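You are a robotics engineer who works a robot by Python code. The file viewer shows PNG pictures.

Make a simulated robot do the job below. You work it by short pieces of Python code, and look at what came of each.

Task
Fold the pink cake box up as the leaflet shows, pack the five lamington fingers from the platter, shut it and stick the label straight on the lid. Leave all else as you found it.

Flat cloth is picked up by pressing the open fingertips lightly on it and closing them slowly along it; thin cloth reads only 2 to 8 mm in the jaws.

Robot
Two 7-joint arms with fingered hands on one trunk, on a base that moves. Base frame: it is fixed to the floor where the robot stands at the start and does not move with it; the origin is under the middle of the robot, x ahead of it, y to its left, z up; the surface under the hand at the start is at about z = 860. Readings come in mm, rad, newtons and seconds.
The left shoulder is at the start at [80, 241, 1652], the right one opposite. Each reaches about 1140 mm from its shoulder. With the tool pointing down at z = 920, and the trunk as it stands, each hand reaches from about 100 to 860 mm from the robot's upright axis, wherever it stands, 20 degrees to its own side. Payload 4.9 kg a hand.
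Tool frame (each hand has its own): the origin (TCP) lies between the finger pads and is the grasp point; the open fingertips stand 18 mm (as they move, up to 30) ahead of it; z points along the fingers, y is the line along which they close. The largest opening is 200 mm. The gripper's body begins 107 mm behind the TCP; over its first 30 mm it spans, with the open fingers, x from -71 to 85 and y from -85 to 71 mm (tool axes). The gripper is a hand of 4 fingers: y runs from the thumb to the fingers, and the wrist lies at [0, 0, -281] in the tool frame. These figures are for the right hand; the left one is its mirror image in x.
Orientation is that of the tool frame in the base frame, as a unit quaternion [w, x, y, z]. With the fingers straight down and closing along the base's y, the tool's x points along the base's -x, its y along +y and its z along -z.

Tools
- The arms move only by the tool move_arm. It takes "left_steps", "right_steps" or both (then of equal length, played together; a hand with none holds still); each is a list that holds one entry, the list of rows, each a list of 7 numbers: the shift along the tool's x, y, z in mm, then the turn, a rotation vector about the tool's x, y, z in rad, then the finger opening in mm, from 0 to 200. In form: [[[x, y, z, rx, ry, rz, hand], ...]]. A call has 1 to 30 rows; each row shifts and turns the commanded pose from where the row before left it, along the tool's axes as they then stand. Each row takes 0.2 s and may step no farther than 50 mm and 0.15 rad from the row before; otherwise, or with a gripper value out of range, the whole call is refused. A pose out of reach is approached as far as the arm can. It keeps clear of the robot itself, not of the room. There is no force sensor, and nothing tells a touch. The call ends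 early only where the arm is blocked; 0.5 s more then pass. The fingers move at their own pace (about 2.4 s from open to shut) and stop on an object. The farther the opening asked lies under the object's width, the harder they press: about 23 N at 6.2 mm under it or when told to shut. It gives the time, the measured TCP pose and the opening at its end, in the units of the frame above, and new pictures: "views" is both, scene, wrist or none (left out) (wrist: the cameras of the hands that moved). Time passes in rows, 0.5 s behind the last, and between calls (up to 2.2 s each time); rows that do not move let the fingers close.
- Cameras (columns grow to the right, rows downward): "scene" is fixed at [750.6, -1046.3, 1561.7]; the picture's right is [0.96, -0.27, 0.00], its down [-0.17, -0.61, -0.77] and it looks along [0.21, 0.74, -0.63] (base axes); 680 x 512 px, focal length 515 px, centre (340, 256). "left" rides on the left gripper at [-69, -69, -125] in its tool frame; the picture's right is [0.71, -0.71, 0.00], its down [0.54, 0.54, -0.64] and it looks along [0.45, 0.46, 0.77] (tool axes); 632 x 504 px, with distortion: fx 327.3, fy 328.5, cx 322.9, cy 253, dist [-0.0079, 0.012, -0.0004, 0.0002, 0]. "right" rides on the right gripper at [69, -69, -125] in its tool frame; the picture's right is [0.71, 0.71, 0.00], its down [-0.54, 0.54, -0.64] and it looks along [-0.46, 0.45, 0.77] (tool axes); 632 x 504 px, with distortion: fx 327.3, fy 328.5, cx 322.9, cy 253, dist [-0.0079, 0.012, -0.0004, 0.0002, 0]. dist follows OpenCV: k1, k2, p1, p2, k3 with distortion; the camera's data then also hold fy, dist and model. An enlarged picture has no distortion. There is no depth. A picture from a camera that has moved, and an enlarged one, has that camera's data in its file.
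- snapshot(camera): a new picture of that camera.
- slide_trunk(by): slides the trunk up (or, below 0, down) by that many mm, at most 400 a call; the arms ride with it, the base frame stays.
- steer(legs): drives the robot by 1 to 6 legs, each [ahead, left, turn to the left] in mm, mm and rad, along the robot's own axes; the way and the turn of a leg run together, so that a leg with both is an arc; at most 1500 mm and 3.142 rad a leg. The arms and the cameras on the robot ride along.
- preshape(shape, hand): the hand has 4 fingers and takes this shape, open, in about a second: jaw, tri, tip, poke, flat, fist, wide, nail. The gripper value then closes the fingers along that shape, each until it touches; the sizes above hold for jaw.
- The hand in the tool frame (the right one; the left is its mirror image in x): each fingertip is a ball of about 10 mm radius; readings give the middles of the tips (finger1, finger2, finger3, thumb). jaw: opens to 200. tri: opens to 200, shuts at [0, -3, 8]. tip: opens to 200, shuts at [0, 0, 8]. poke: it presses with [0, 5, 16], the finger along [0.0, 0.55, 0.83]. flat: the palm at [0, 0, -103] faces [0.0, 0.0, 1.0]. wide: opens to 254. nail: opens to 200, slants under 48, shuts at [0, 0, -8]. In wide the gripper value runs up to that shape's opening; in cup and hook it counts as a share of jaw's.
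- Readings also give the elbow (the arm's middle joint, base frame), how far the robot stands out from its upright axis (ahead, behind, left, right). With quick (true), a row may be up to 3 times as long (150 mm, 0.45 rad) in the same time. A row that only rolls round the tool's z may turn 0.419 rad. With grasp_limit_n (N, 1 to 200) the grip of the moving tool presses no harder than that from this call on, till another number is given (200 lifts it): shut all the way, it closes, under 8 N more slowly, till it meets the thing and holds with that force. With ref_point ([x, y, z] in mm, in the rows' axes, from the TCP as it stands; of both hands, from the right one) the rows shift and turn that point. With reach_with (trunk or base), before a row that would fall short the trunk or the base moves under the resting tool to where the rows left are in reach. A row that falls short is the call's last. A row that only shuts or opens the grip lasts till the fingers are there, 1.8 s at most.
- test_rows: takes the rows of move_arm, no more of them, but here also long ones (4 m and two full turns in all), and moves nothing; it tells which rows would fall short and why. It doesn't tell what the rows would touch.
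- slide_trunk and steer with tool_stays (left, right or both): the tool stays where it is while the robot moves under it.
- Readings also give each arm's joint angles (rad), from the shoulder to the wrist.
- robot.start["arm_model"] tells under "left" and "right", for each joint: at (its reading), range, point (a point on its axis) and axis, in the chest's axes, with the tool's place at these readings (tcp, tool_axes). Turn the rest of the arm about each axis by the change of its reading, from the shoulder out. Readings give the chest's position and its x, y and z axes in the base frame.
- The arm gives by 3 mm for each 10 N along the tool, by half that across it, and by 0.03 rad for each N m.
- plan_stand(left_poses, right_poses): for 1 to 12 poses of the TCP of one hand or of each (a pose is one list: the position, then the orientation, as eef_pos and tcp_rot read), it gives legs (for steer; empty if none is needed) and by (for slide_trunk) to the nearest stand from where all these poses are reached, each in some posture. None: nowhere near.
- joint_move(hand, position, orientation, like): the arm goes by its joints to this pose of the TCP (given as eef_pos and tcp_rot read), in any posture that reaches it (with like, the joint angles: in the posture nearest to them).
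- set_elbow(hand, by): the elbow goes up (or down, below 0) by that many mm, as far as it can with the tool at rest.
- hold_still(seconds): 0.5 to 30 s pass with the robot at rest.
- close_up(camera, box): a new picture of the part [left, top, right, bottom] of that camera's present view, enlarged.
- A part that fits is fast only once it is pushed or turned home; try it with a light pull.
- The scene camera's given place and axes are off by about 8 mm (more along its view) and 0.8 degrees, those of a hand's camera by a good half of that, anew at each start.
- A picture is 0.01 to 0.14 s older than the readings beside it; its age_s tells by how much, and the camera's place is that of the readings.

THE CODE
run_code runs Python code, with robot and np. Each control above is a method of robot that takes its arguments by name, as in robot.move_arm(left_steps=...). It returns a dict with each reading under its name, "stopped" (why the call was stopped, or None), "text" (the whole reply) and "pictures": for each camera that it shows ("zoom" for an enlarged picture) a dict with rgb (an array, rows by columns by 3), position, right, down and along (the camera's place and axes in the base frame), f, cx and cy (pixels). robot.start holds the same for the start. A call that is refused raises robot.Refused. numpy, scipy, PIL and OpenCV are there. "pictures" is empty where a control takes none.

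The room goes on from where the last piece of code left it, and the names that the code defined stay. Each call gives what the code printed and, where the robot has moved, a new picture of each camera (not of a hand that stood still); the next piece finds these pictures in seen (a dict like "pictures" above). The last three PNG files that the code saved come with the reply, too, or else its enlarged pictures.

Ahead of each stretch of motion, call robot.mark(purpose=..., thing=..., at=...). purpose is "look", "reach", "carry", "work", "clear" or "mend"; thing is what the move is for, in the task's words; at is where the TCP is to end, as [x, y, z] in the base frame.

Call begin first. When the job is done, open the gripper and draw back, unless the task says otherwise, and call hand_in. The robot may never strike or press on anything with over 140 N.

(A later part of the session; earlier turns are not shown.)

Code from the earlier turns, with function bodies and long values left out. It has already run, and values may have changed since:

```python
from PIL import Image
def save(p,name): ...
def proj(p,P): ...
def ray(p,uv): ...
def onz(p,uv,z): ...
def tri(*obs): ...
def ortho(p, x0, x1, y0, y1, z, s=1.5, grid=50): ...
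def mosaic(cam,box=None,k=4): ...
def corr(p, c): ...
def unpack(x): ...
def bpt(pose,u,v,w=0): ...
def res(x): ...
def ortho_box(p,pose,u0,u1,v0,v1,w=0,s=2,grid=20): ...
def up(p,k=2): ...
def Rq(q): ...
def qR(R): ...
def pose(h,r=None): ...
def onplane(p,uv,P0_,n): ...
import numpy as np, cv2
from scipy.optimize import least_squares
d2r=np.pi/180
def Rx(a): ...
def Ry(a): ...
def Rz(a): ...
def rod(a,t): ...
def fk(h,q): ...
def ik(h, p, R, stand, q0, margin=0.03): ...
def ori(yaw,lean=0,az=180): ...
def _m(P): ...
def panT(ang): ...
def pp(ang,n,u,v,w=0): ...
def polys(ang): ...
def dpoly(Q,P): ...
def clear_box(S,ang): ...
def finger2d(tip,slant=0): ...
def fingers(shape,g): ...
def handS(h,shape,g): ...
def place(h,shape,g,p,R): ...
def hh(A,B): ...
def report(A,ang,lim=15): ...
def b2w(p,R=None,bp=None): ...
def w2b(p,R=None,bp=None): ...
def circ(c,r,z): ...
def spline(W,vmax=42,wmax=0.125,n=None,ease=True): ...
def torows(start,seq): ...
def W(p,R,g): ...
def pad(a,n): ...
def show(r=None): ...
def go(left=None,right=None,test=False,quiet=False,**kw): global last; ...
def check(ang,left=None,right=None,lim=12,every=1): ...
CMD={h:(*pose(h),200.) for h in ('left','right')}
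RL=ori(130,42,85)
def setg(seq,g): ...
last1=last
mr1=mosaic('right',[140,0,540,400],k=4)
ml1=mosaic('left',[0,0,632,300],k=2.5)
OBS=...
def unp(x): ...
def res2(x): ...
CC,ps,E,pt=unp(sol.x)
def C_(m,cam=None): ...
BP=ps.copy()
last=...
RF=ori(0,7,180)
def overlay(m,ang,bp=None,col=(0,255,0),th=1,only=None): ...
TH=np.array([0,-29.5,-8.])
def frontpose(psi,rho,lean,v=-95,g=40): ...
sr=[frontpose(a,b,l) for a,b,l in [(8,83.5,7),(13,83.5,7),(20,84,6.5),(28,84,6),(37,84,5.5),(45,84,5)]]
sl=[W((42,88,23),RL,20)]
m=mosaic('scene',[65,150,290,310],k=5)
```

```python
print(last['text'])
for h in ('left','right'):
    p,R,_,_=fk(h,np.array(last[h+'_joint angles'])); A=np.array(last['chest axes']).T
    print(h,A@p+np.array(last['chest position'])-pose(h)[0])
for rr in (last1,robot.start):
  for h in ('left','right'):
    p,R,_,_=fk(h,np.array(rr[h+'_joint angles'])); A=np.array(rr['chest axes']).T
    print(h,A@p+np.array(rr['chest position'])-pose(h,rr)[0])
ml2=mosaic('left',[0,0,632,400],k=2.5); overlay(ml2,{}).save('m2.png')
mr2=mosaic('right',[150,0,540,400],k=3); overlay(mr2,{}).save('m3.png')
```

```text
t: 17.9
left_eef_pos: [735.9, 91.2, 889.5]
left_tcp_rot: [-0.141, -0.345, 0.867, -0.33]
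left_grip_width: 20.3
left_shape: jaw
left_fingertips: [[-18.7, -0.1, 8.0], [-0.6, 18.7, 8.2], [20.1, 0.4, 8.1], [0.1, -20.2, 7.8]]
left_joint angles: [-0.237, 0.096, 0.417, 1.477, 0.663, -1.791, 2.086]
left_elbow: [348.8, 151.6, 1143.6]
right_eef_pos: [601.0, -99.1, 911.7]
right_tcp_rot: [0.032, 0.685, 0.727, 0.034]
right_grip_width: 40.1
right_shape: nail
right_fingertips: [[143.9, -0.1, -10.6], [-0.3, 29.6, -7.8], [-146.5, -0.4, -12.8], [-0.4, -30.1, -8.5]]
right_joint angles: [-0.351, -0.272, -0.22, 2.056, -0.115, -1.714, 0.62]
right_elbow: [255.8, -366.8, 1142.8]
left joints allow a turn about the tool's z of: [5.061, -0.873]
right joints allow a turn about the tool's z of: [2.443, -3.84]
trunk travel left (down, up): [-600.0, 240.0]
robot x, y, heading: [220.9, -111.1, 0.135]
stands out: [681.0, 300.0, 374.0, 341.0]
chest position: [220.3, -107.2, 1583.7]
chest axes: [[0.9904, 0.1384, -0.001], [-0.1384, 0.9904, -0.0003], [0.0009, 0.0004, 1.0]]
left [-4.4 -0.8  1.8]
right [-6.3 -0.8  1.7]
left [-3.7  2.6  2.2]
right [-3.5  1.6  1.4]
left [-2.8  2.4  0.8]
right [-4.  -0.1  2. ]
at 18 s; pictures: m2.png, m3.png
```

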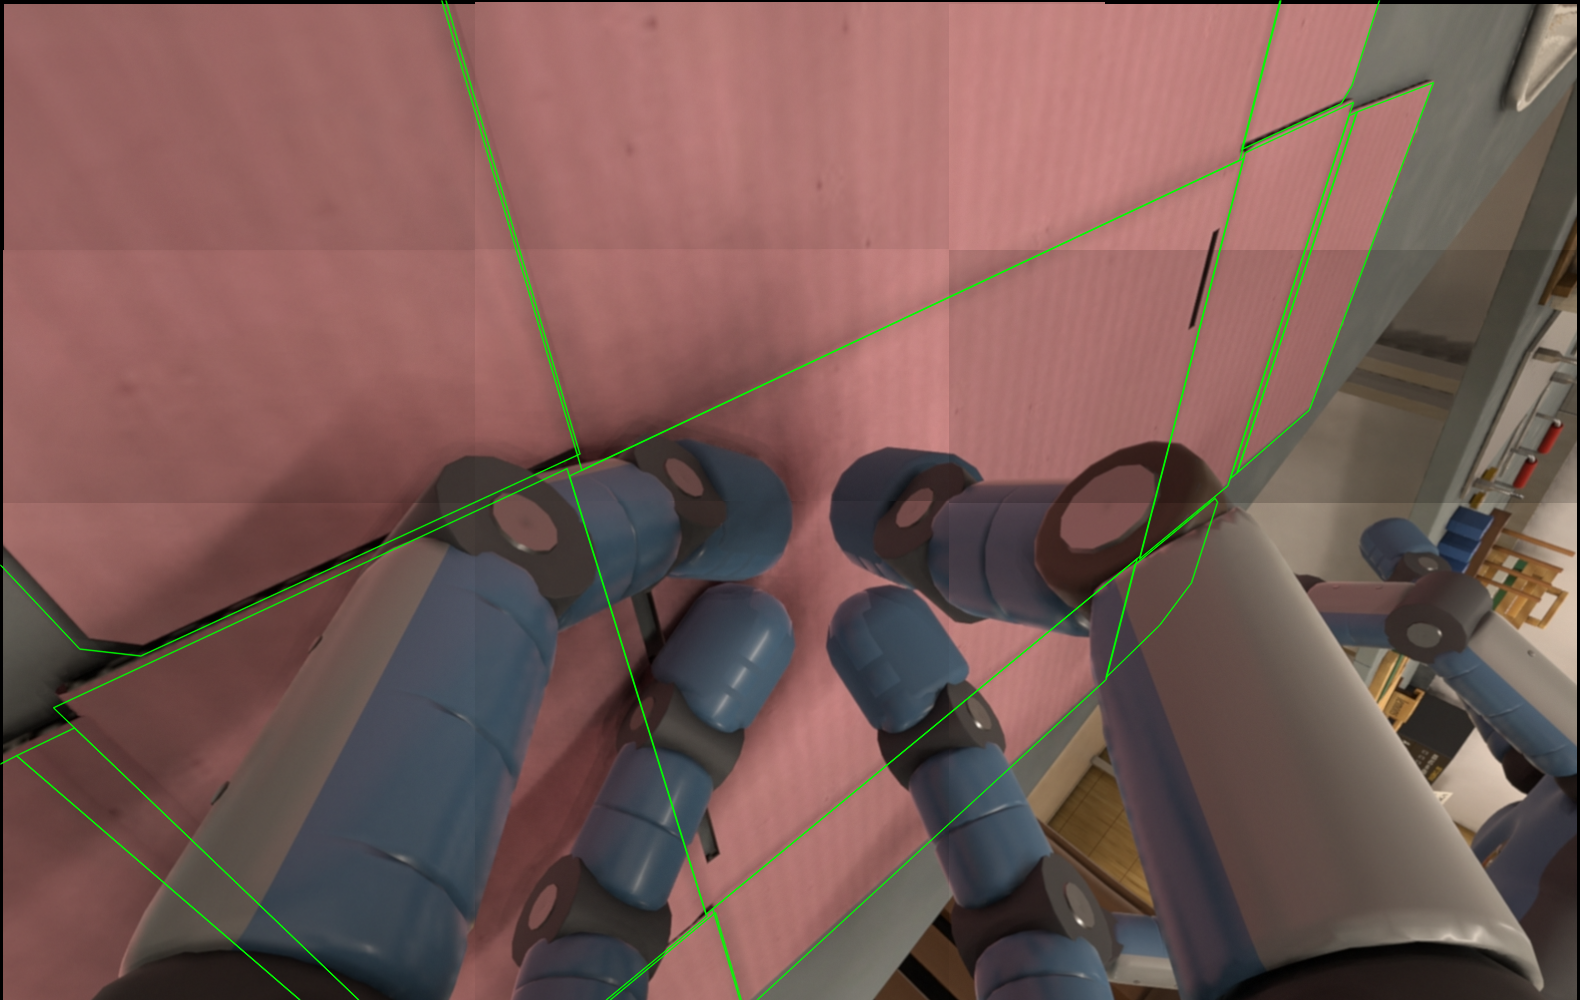

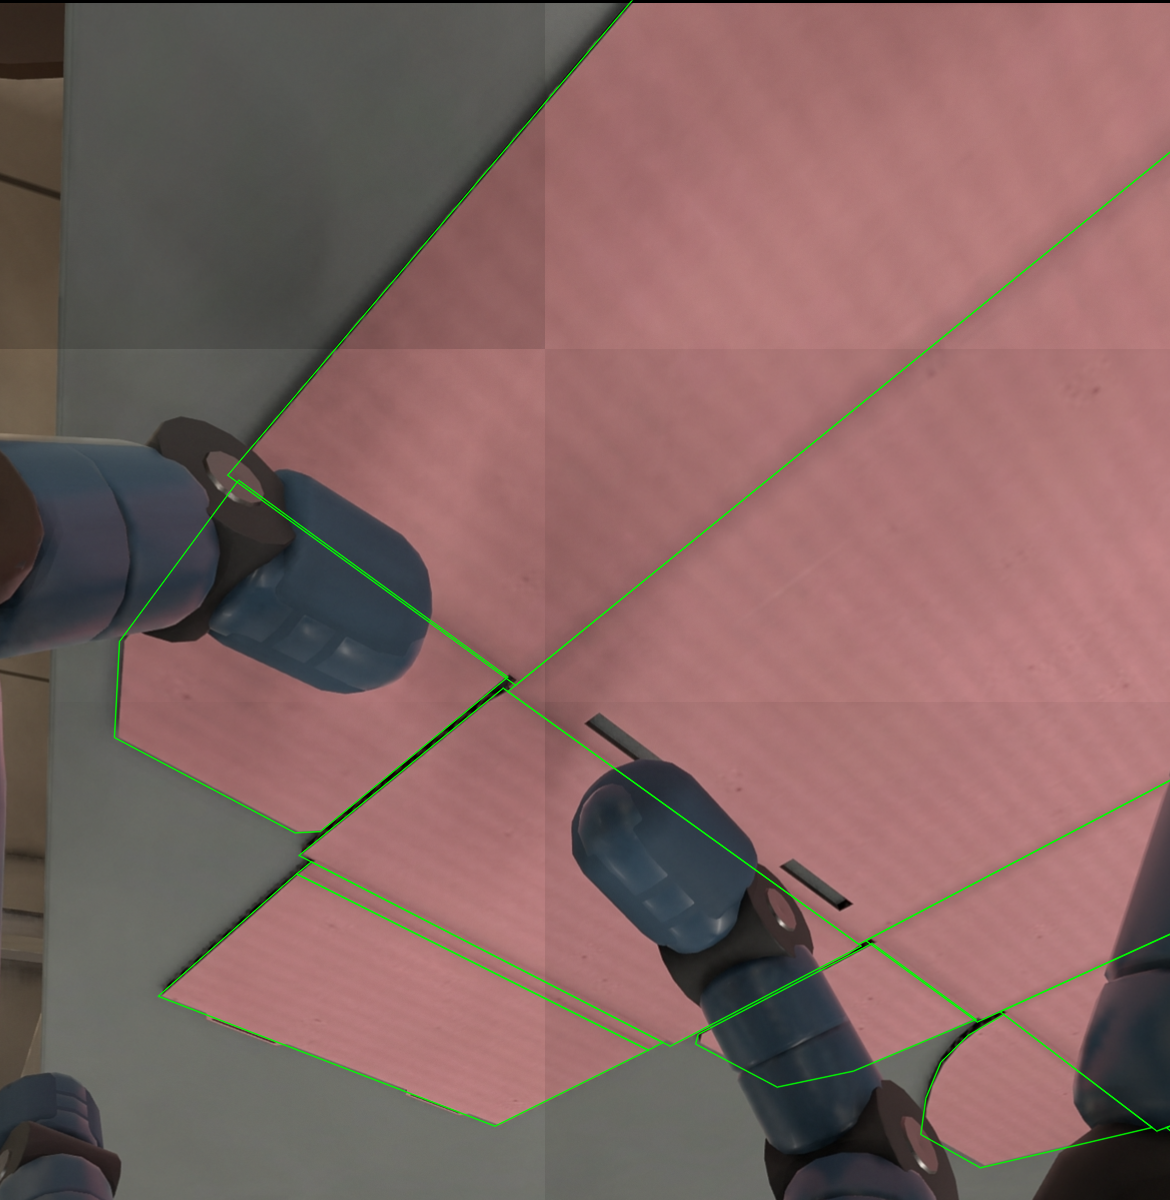

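```python
def pnp(m,ob,bp=None):
    bp=BP if bp is None else bp
    c0=C_(m)
    def f(x):
        q=corr(c0,x); return np.r_[np.concatenate([(proj(q,bpt(bp,pt[n][0],s*pt[n][1]))-uv)/1.5 for n,s,uv in ob]),x[3:]/0.002,x[:3]/5]
    s=least_squares(f,np.zeros(6),x_scale=[1,1,1,.002,.002,.002]); q=corr(c0,s.x)
    print('true-read',q['position']-c0['position'],'rot',s.x[3:]/d2r,'rms',np.sqrt(np.mean(s.fun**2)))
pnp(ml1,OBS[4][2])
pnp(ml2,[('outF',1,(60,692)),('be1',1,(89,636)),('outF',-1,(1351,101)),('inF',-1,(1432,82)),('s2f',-1,(1217,231)),('s2n',-1,(1191,327)),('s1n',1,(713,858))])
pnp(mr1,OBS[3][2])
pnp(mr2,[('fe2',-1,(118,736)),('inN',-1,(162,995)),('inF',-1,(497,1123)),('s1n',-1,(593,718)),('s2n',-1,(787,863)),('s2f',-1,(847,906)),('fl1',-1,(983,1165)),('outN',-1,(303,856))])
z=robot.close_up(camera='scene',box=[160,130,273,215])['pictures']['zoom']; up(z).save('m1.png')
```

```text
true-read [-0.1  0.3 -0.1] rot [ 0.  -0.   0.1] rms 0.5404782442655457
true-read [-1.   1.7  1.3] rot [ 0.1  0.  -0.1] rms 0.45991252197341026
true-read [ 0.1 -0.  -0.1] rot [-0.  0.  0.] rms 0.41524076281088346
true-read [-0.6 -1.7 -0.6] rot [-0.1  0.1  0. ] rms 0.5516951751502215
at 18 s; pictures: m1.png
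```

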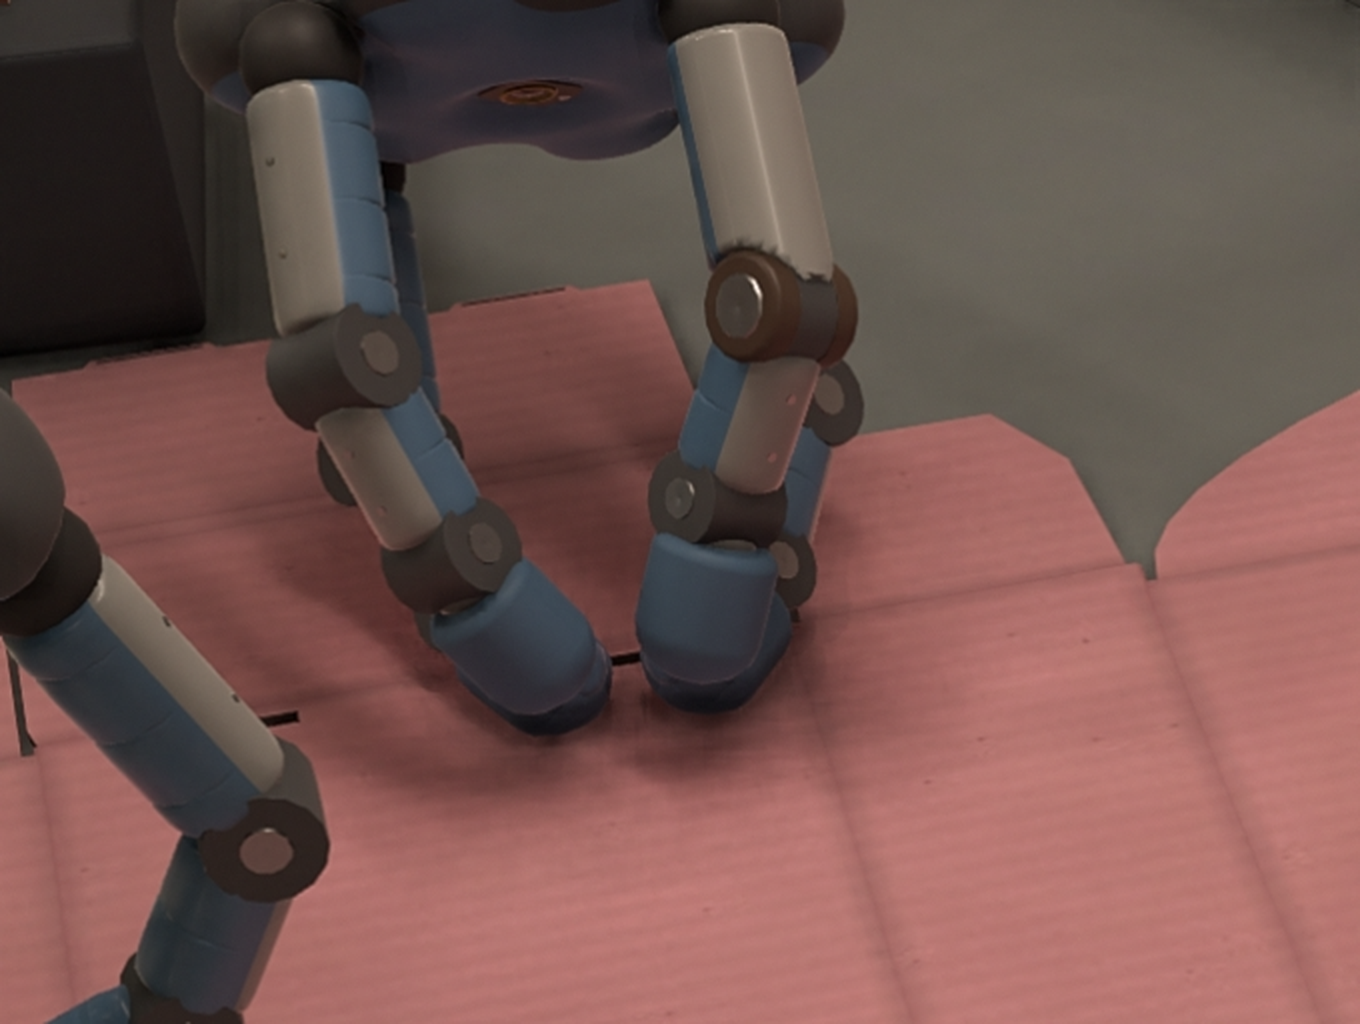

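```python
for h in CMD: CMD[h]=(pose(h)[0],CMD[h][1],CMD[h][2])
sr=spline([CMD['right'],W((-128,-95,30),RF,40),W((-137,-95,12),RF,40),W((-137,-95,2),RF,40)],vmax=14)
sl=spline([CMD['left'],W((42,88,22),RL,20)],n=len(sr))
robot.mark(purpose='mend',thing='edge of the front wall of the pink cake box',at=list(map(float,sr[-1][0])))
r=go(sl,sr)
last=robot.hold_still(seconds=0.5); show()
```

```text
TEXT ["left joints allow a turn about the tool's z of: [5.061, -0.873]", "right joints allow a turn about the tool's z of: [1.745, -4.189]"]
left box [43.4 88.7 25.5] err [1.3 0.8 3.5] rot [ 0.  -0.4  0. ] g 20.3 q [-0.234, 0.101, 0.419, 1.464, 0.658, -1.787, 2.079]
   tips [[-16.6, -0.9, 6.7], [1.5, 18.1, 7.1], [20.1, 0.4, 8.1], [0.1, -20.2, 7.8]]
right box [-139.2  -94.9    3. ] err [-2.2 -0.   1. ] rot [ 0.2  0.4 -0. ] g 40.7 q [-0.367, -0.353, -0.241, 1.997, -0.154, -1.564, 0.665]
   tips [[143.9, -0.1, -10.6], [-0.3, 29.6, -7.8], [-146.5, -0.4, -12.8], [-0.4, -30.1, -8.5]]
t 19.8 stopped None base [220.9, -111.1, 0.135] chest [218.8, -106.9, 1584.5]
left box [43.2 88.4 25.9] err [1.2 0.5 3.9] rot [ 0.  -0.4  0. ] g 20.4 q [-0.234, 0.101, 0.417, 1.464, 0.658, -1.787, 2.08]
   tips [[-18.6, -1.5, 7.3], [1.0, 17.5, 6.8], [20.1, 0.4, 8.1], [0.1, -20.2, 7.8]]
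right box [-139.   -96.1    3.9] err [-1.9 -1.2  1.9] rot [-0.1  0.1 -0. ] g 39.6 q [-0.368, -0.354, -0.243, 1.998, -0.162, -1.559, 0.668]
   tips [[143.9, -0.1, -10.6], [-0.3, 29.6, -7.8], [-146.5, -0.4, -12.8], [0.0, -29.0, -7.9]]
t 20.3 stopped None base [220.9, -111.1, 0.135] chest [218.5, -107.2, 1584.5]
at 20 s; pictures: scene, right
```

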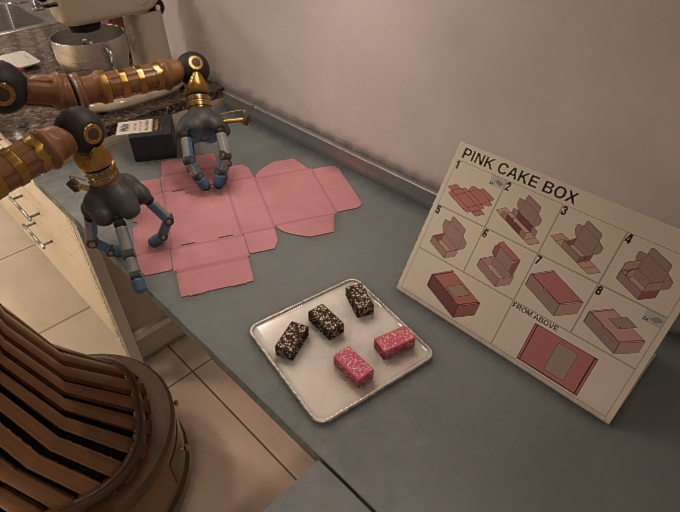

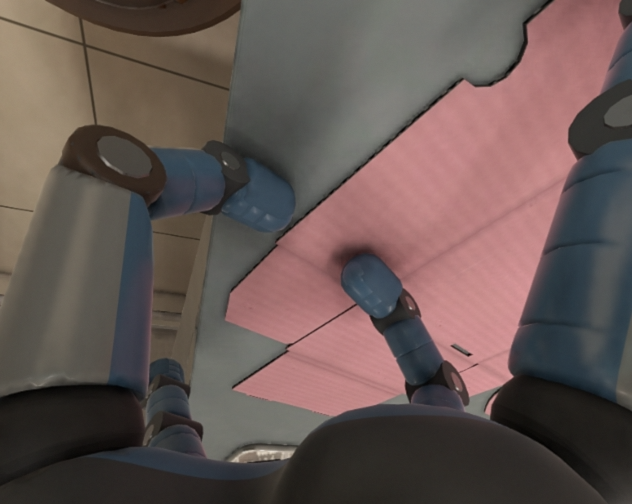

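```python
def rebase(*hs):
    for h in hs or CMD: CMD[h]=(pose(h)[0],CMD[h][1],CMD[h][2])
def press(h,d=4):
    rebase(h); p,R,g=CMD[h]; return [(p-[0,0,d],R,g)]
rebase()
sl=press('left',3)
sr=[W((u,-95.5,w),RF,40) for u,w in [(-136,1.5),(-132,1.5),(-129,1.3),(-126.5,1.2),(-124,1.1)]]
robot.mark(purpose='work',thing='front wall of the pink cake box',at=list(map(float,sr[-1][0])))
r=go(sl,sr)
m=mosaic('right',[200,60,500,400],k=4); overlay(m,{}).save('m2.png'); save(m,'m3.png')
m=mosaic('scene',[100,170,213,300],k=6); overlay(m,{}).resize((1356,1560),Image.LANCZOS).save('m1.png')
```

```text
TEXT ["left joints allow a turn about the tool's z of: [5.061, -0.873]", "right joints allow a turn about the tool's z of: [1.92, -4.189]"]
left box [42.3 87.7 25.7] err [-0.9 -0.8  2.8] rot [ 0.2 -0.6 -0.1] g 20.4 q [-0.234, 0.101, 0.417, 1.464, 0.658, -1.787, 2.077]
   tips [[-18.6, -1.5, 7.3], [1.0, 17.5, 6.8], [20.1, 0.4, 8.1], [0.1, -20.2, 7.8]]
right box [-127.4  -95.1    2.9] err [-3.4  0.2  1.8] rot [-0.2  0.2  0.1] g 40.2 q [-0.361, -0.326, -0.234, 1.979, -0.147, -1.573, 0.651]
   tips [[143.9, -0.1, -10.6], [-0.3, 29.6, -7.8], [-146.5, -0.4, -12.8], [0.3, -30.0, -7.8]]
t 21.8 stopped None base [220.9, -111.1, 0.135] chest [218.2, -107.8, 1584.1]
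at 22 s; pictures: scene, right, m2.png, m3.png, m1.png
```

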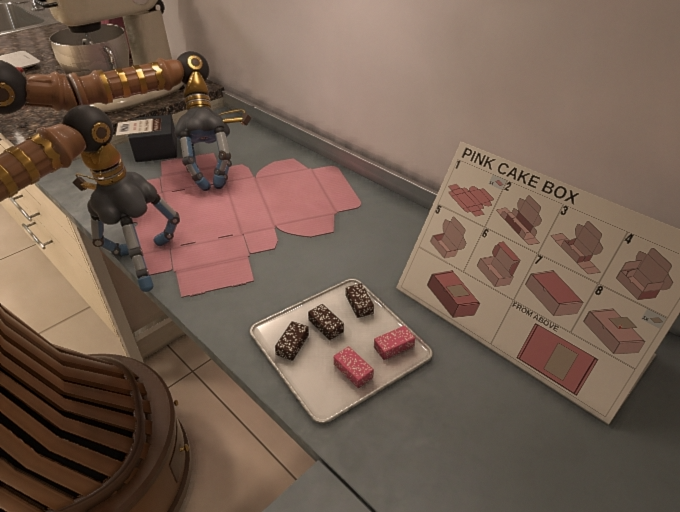

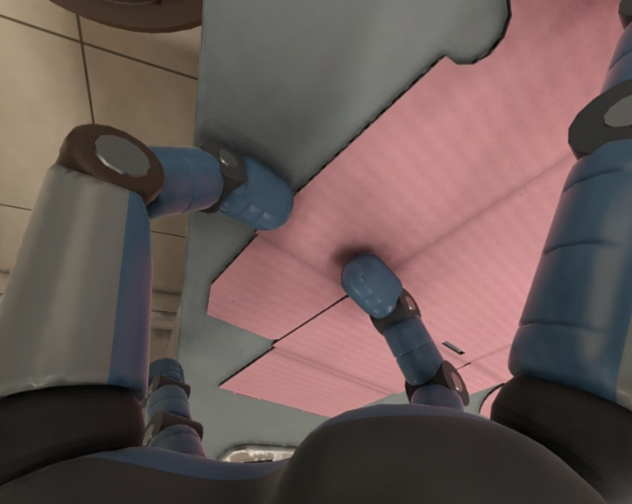

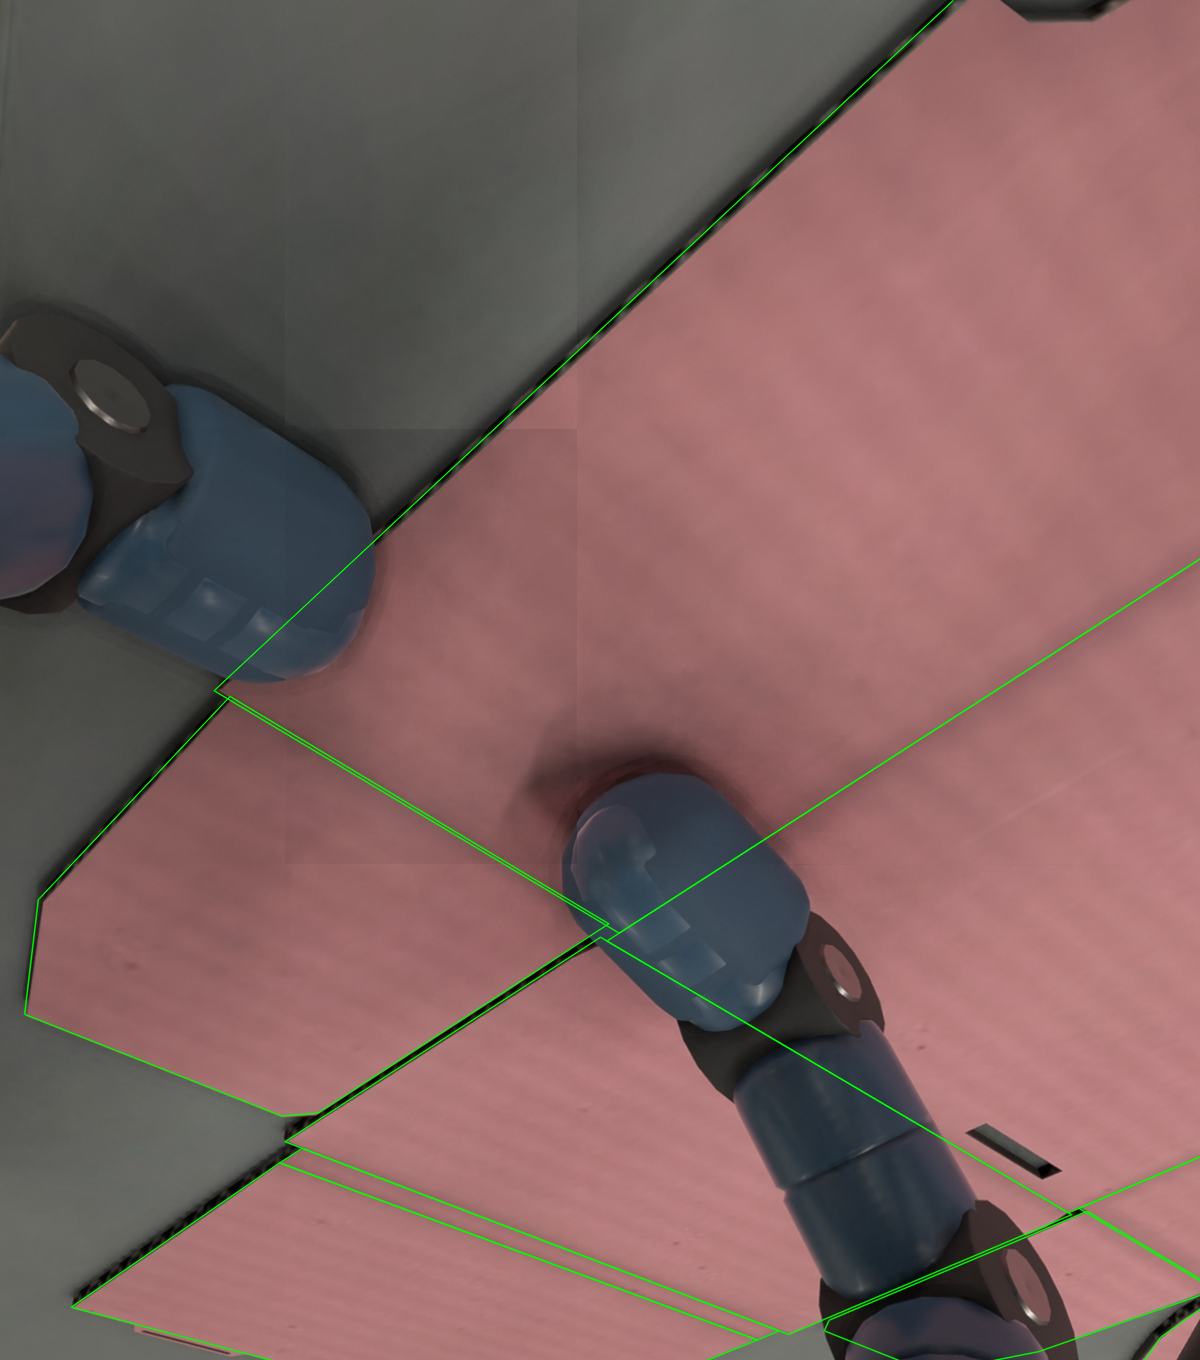

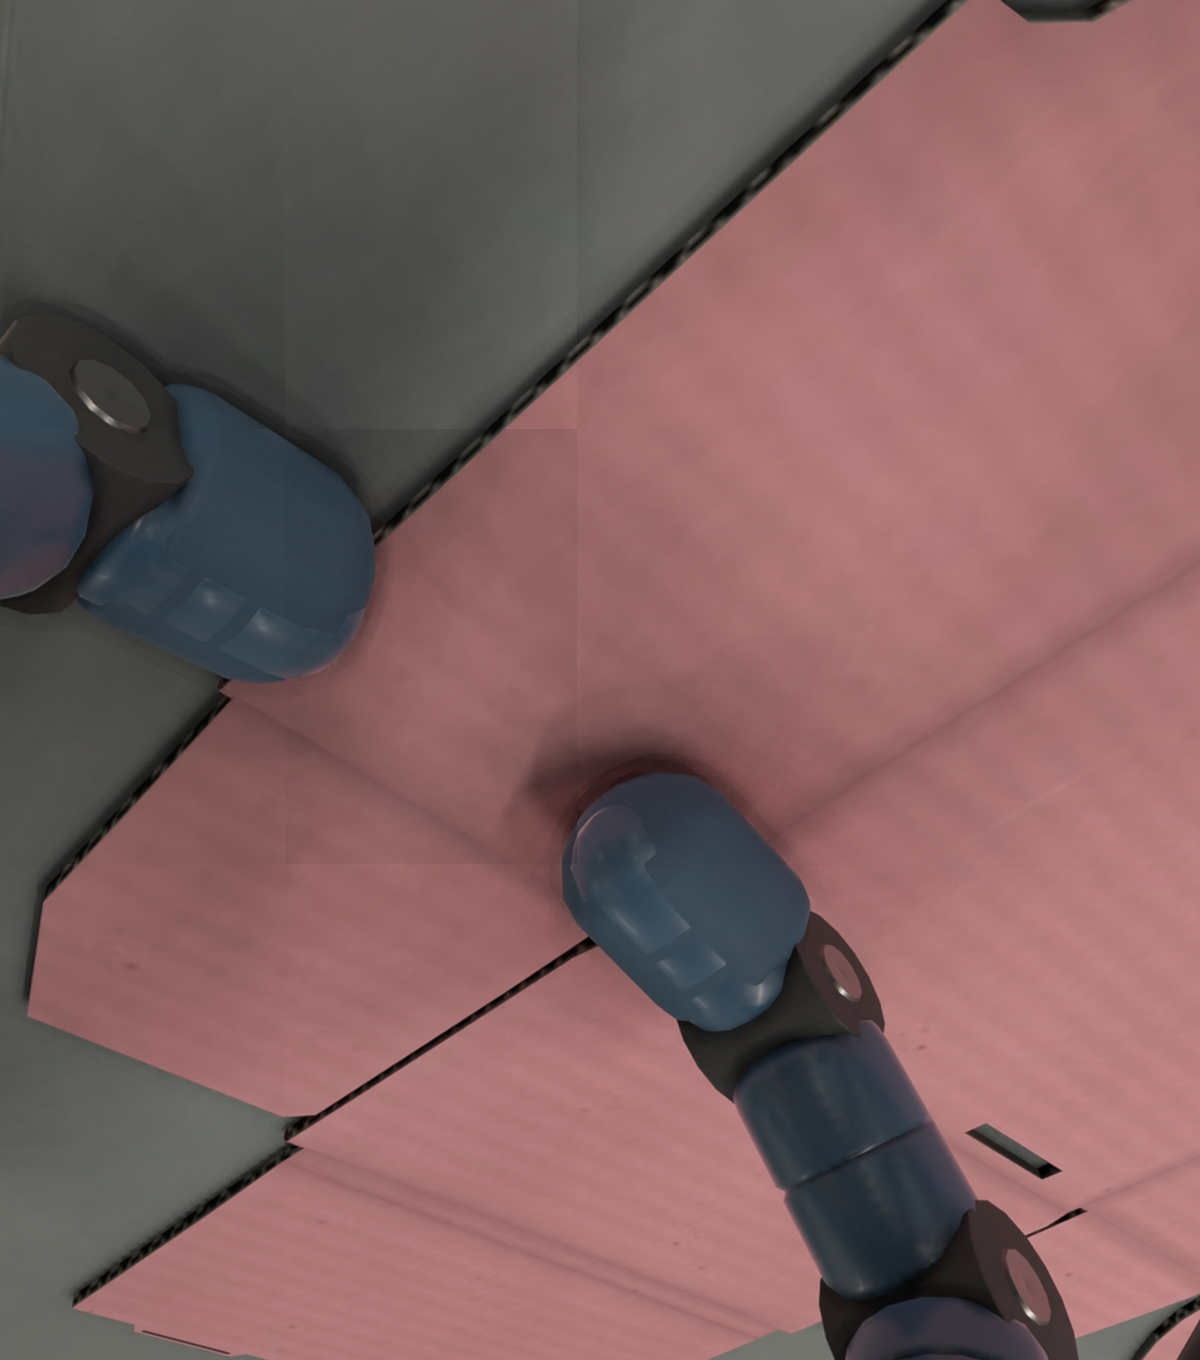

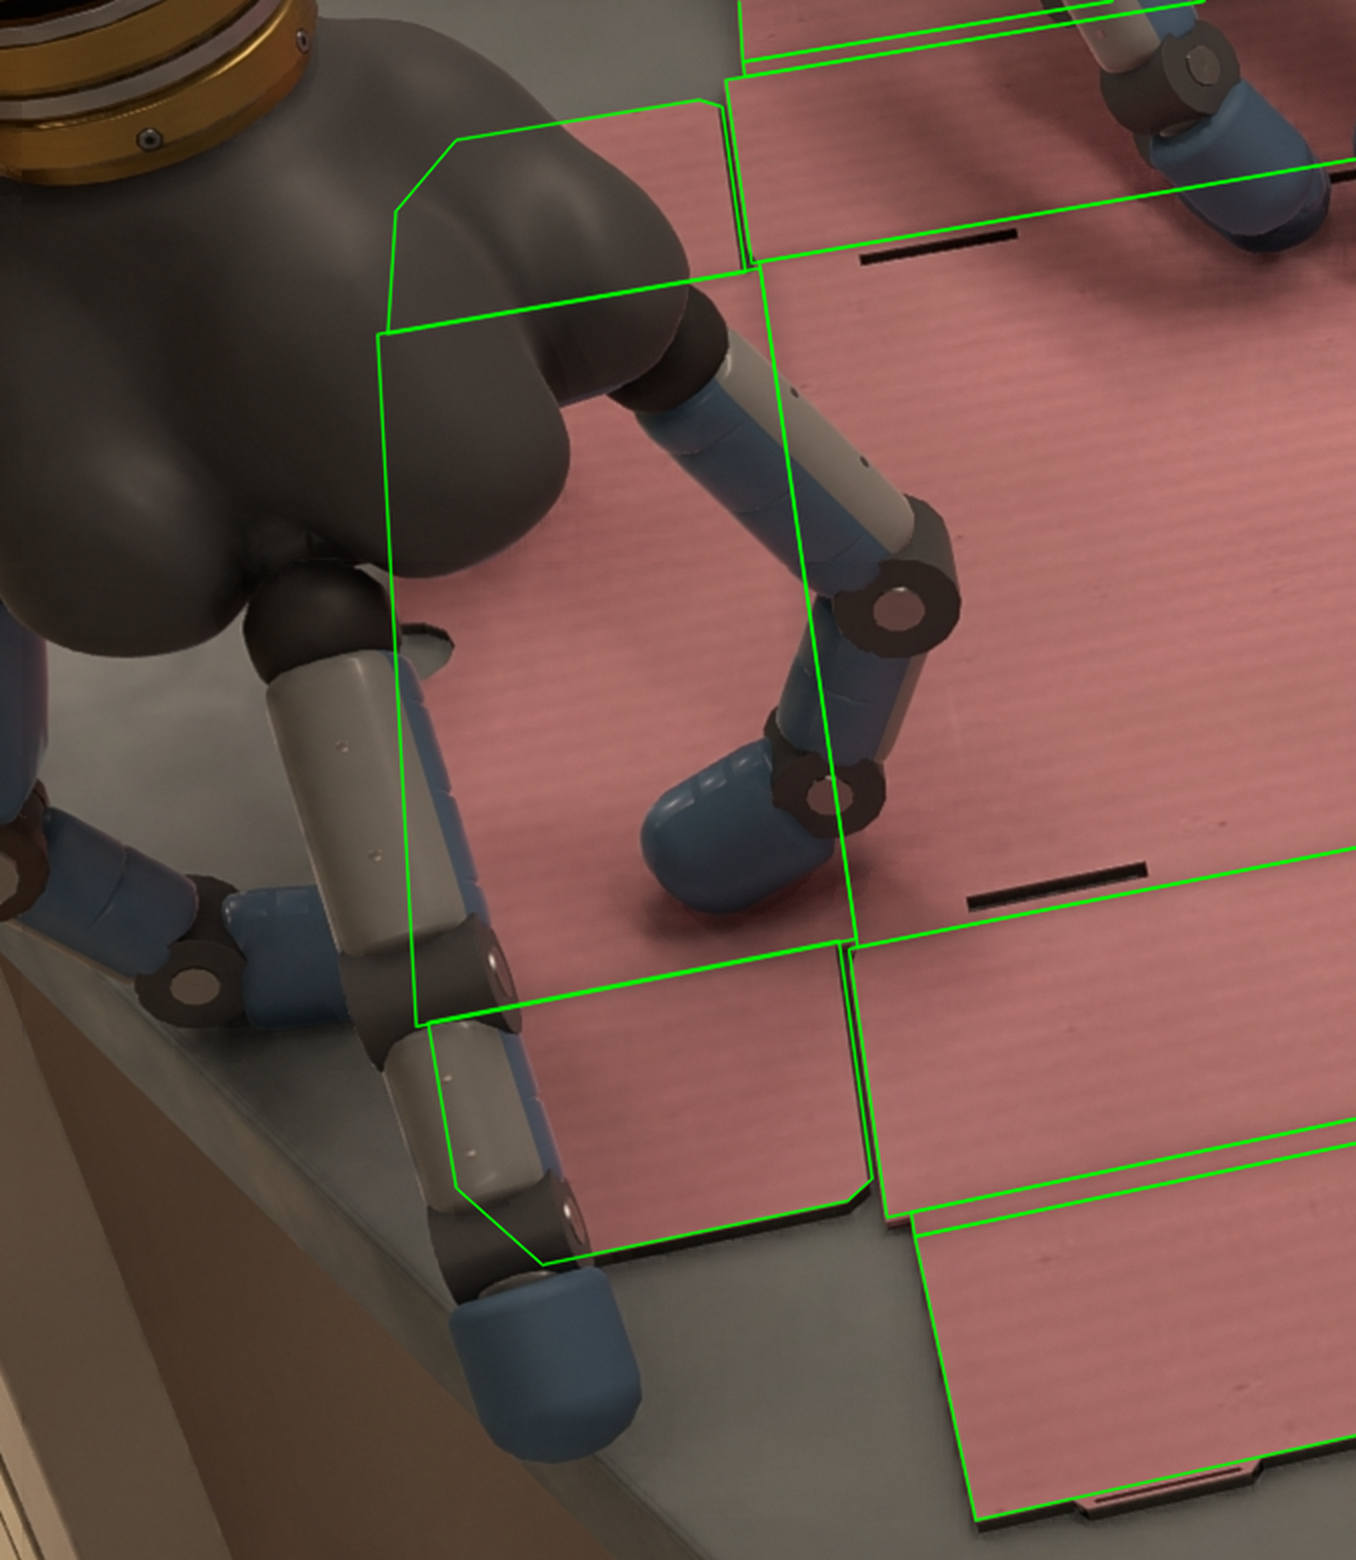

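```python
sl=[CMD['left']]
sr=[W((u,-95.5,w),RF,40) for u,w in [(-124.5,4),(-124.5,7),(-124.2,10),(-123.5,14)]]
robot.mark(purpose='work',thing='front wall of the pink cake box',at=list(map(float,sr[-1][0])))
r=go(sl,sr)
m=mosaic('right',[200,60,500,400],k=4); overlay(m,{}).save('m2.png')
m=mosaic('scene',[100,170,213,300],k=6); overlay(m,{}).save('m1.png')
```

```text
TEXT ["left joints allow a turn about the tool's z of: [5.061, -0.873]", "right joints allow a turn about the tool's z of: [1.92, -4.189]"]
left box [42.9 87.1 27.2] err [-0.3 -1.4  4.3] rot [ 0.1 -0.5  0.1] g 19.6 q [-0.234, 0.101, 0.417, 1.468, 0.66, -1.789, 2.079]
   tips [[-19.2, 0.6, 7.8], [-0.6, 19.0, 8.0], [20.1, 0.4, 8.1], [0.1, -20.2, 7.8]]
right box [-125.5  -95.9   14.2] err [-2.  -0.5  0.2] rot [-0.1 -0.1 -0. ] g 39.5 q [-0.361, -0.328, -0.236, 2.005, -0.154, -1.588, 0.651]
   tips [[143.9, -0.1, -10.6], [-0.3, 29.6, -7.8], [-146.5, -0.4, -12.8], [-0.6, -28.8, -8.5]]
t 23.1 stopped None base [220.9, -111.1, 0.135] chest [219.1, -108.1, 1584.4]
at 23 s; pictures: scene, right, m2.png, m1.png
```

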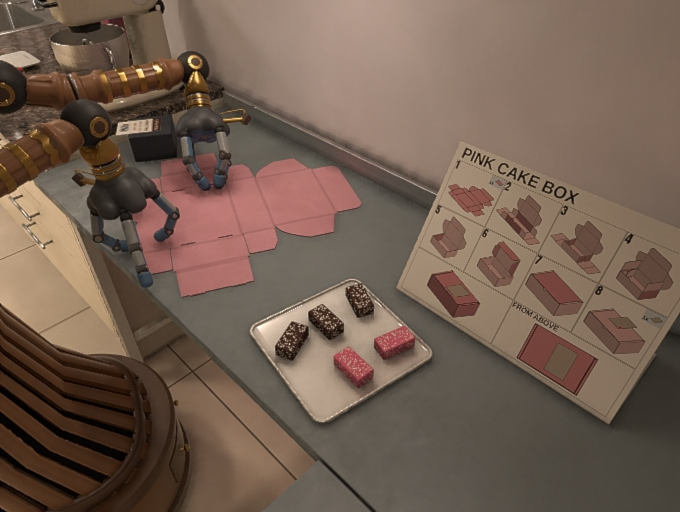

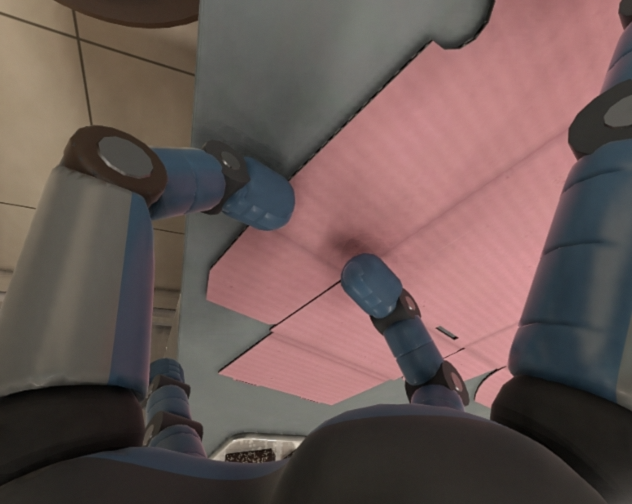

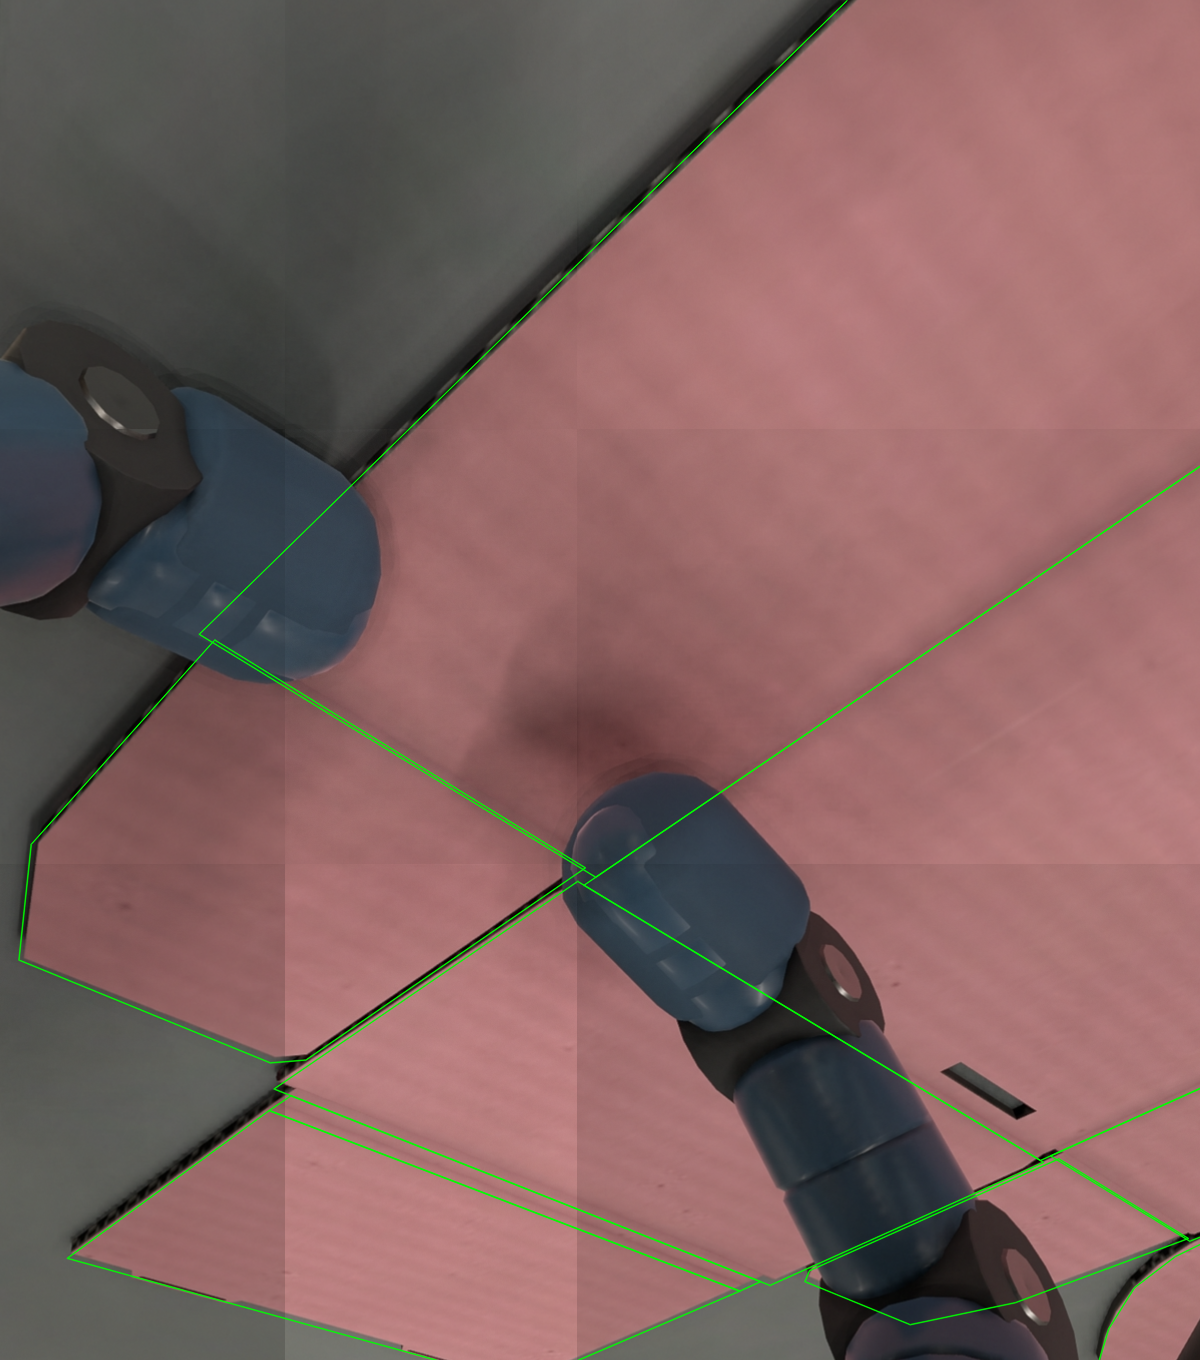

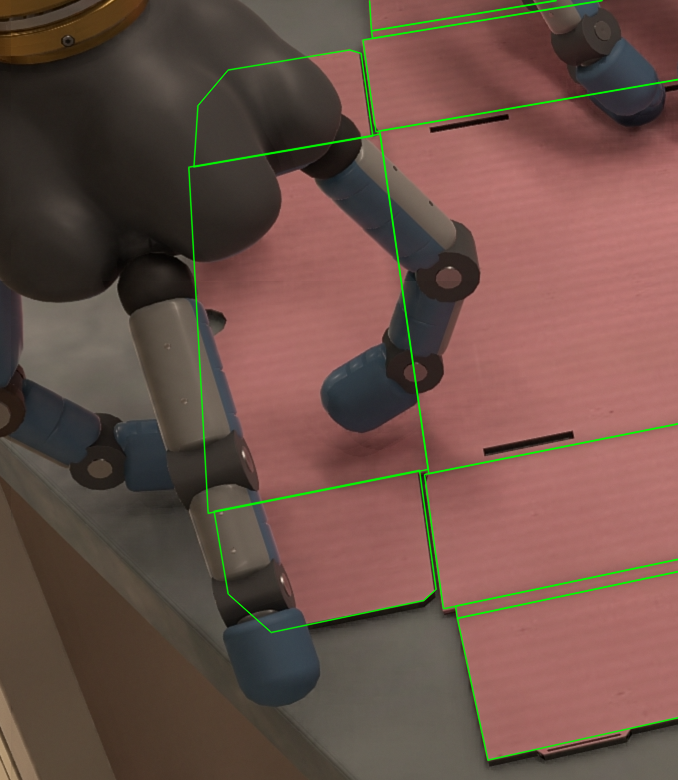

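```python
rebase()
R3=ori(0,3,180)
def thumbat(u,w,R=R3,v=-95.5,g=40): return W(np.array([u,v,w])-R@TH,R,g)
sr=[thumbat(*x) for x in [(-161,17),(-164,11),(-164,7),(-161,6.5),(-157,6.5),(-154,6.5),(-152.5,7),(-152.5,9),(-152.5,12),(-152,16),(-151,21),(-149.5,27)]]
p,R,g=CMD['left']; sl=[(p-[0,0,d],R,g) for d in (2,4,6)]
robot.mark(purpose='mend',thing='front wall of the pink cake box',at=list(map(float,sr[-1][0])))
r=go(sl,sr)
m=mosaic('right',[200,60,500,400],k=4); overlay(m,{}).save('m2.png')
m=mosaic('scene',[100,170,213,300],k=6); overlay(m,{}).save('m1.png')
```

```text
TEXT ["left joints allow a turn about the tool's z of: [5.061, -0.873]", "right joints allow a turn about the tool's z of: [2.443, -3.84]"]
left box [42.8 87.3 25.8] err [-0.1  0.2  4.6] rot [ 0.2 -0.6 -0.1] g 20.2 q [-0.232, 0.103, 0.417, 1.463, 0.658, -1.787, 2.077]
   tips [[-19.2, 0.6, 7.8], [1.3, 19.4, 8.2], [20.1, 0.4, 8.1], [0.1, -20.2, 7.8]]
right box [-117.3  -96.    19.6] err [ 2.3 -0.4 -0.9] rot [-0.  -0.2 -0. ] g 39.1 q [-0.337, -0.278, -0.223, 1.986, -0.093, -1.672, 0.621]
   tips [[143.9, -0.1, -10.6], [-0.3, 29.6, -7.8], [-146.5, -0.4, -12.8], [0.1, -29.8, -9.3]]
t 26.8 stopped None base [220.9, -111.1, 0.135] chest [217.0, -107.5, 1583.9]
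at 27 s; pictures: scene, right, m2.png, m1.png
```

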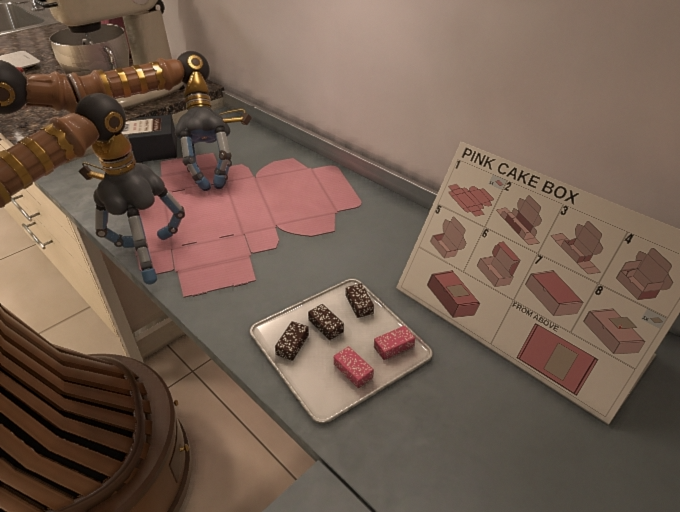

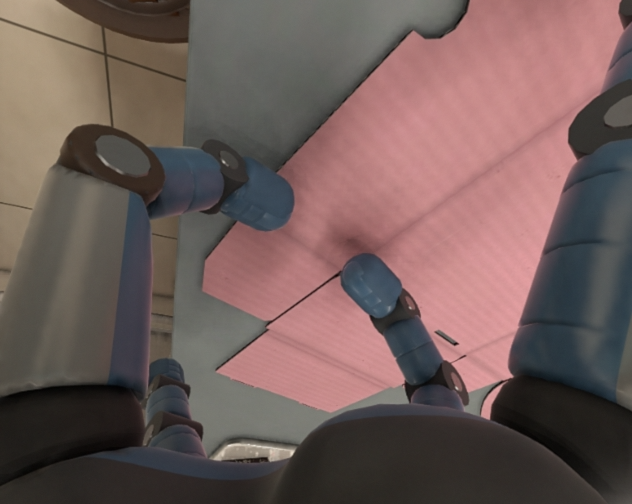

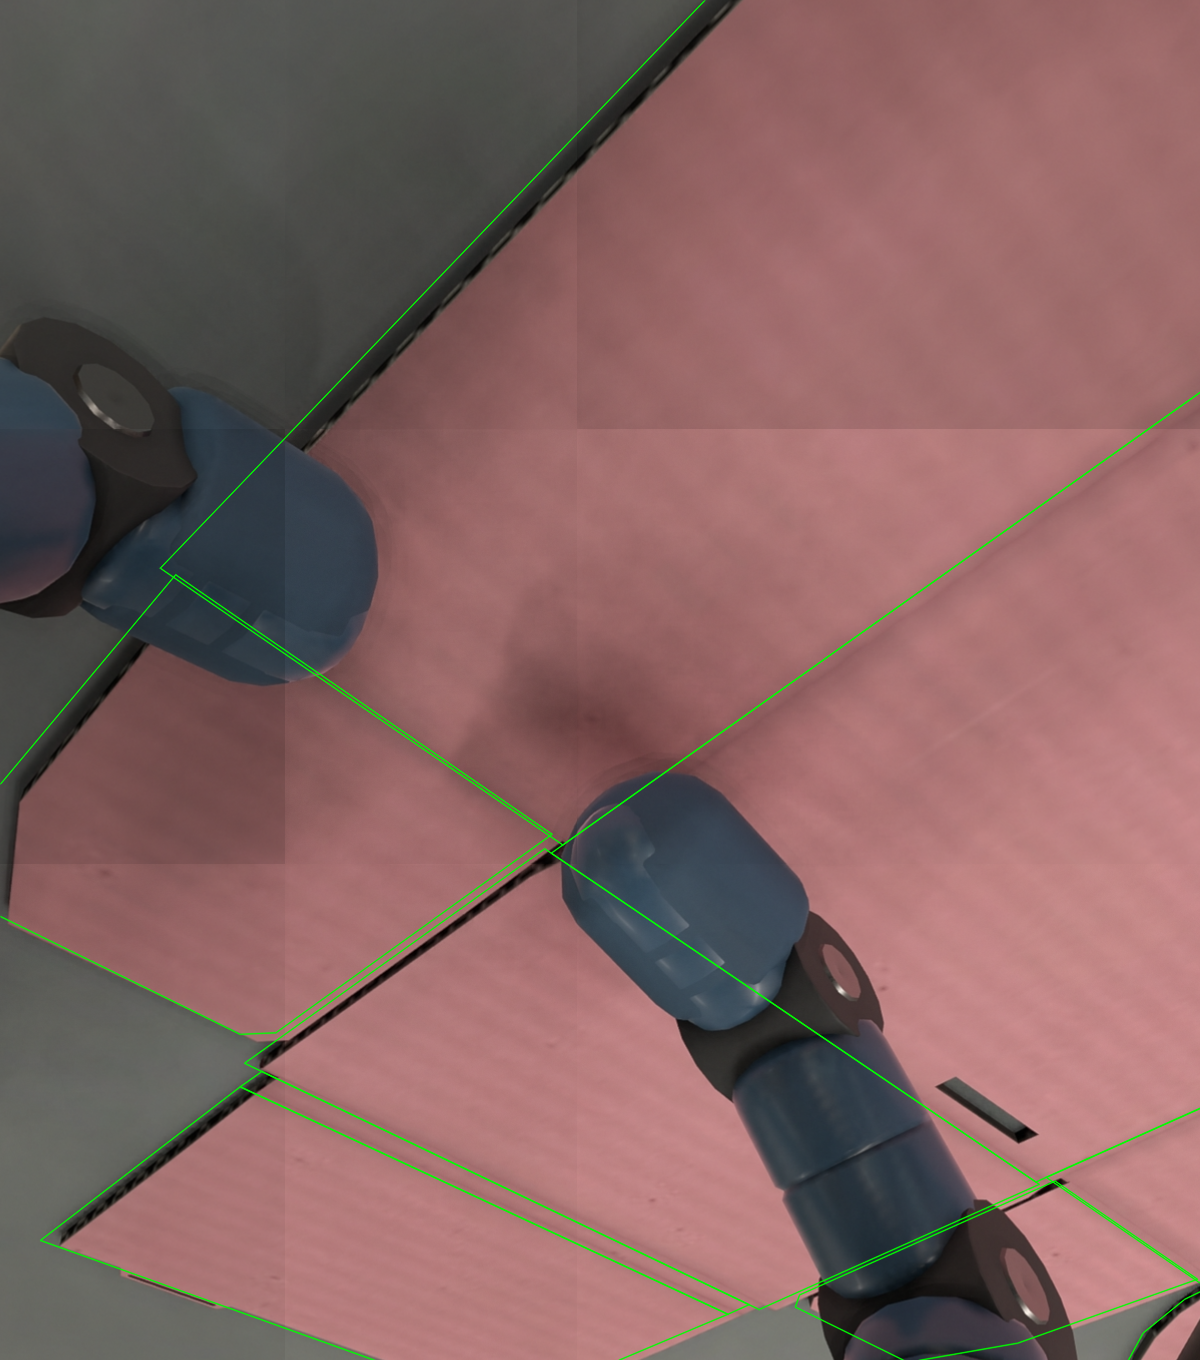

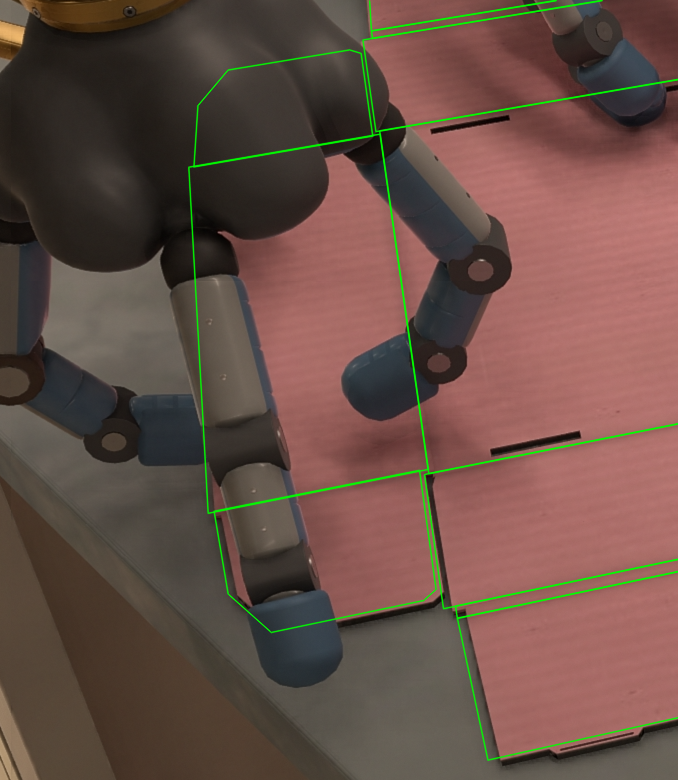

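```python
ms3=mosaic('scene',[100,140,370,305],k=6); save(ms3,'m1.png')
mr3=mosaic('right',[180,0,500,420],k=4); save(mr3,'m2.png')
```

```text
at 27 s; pictures: m1.png, m2.png
```

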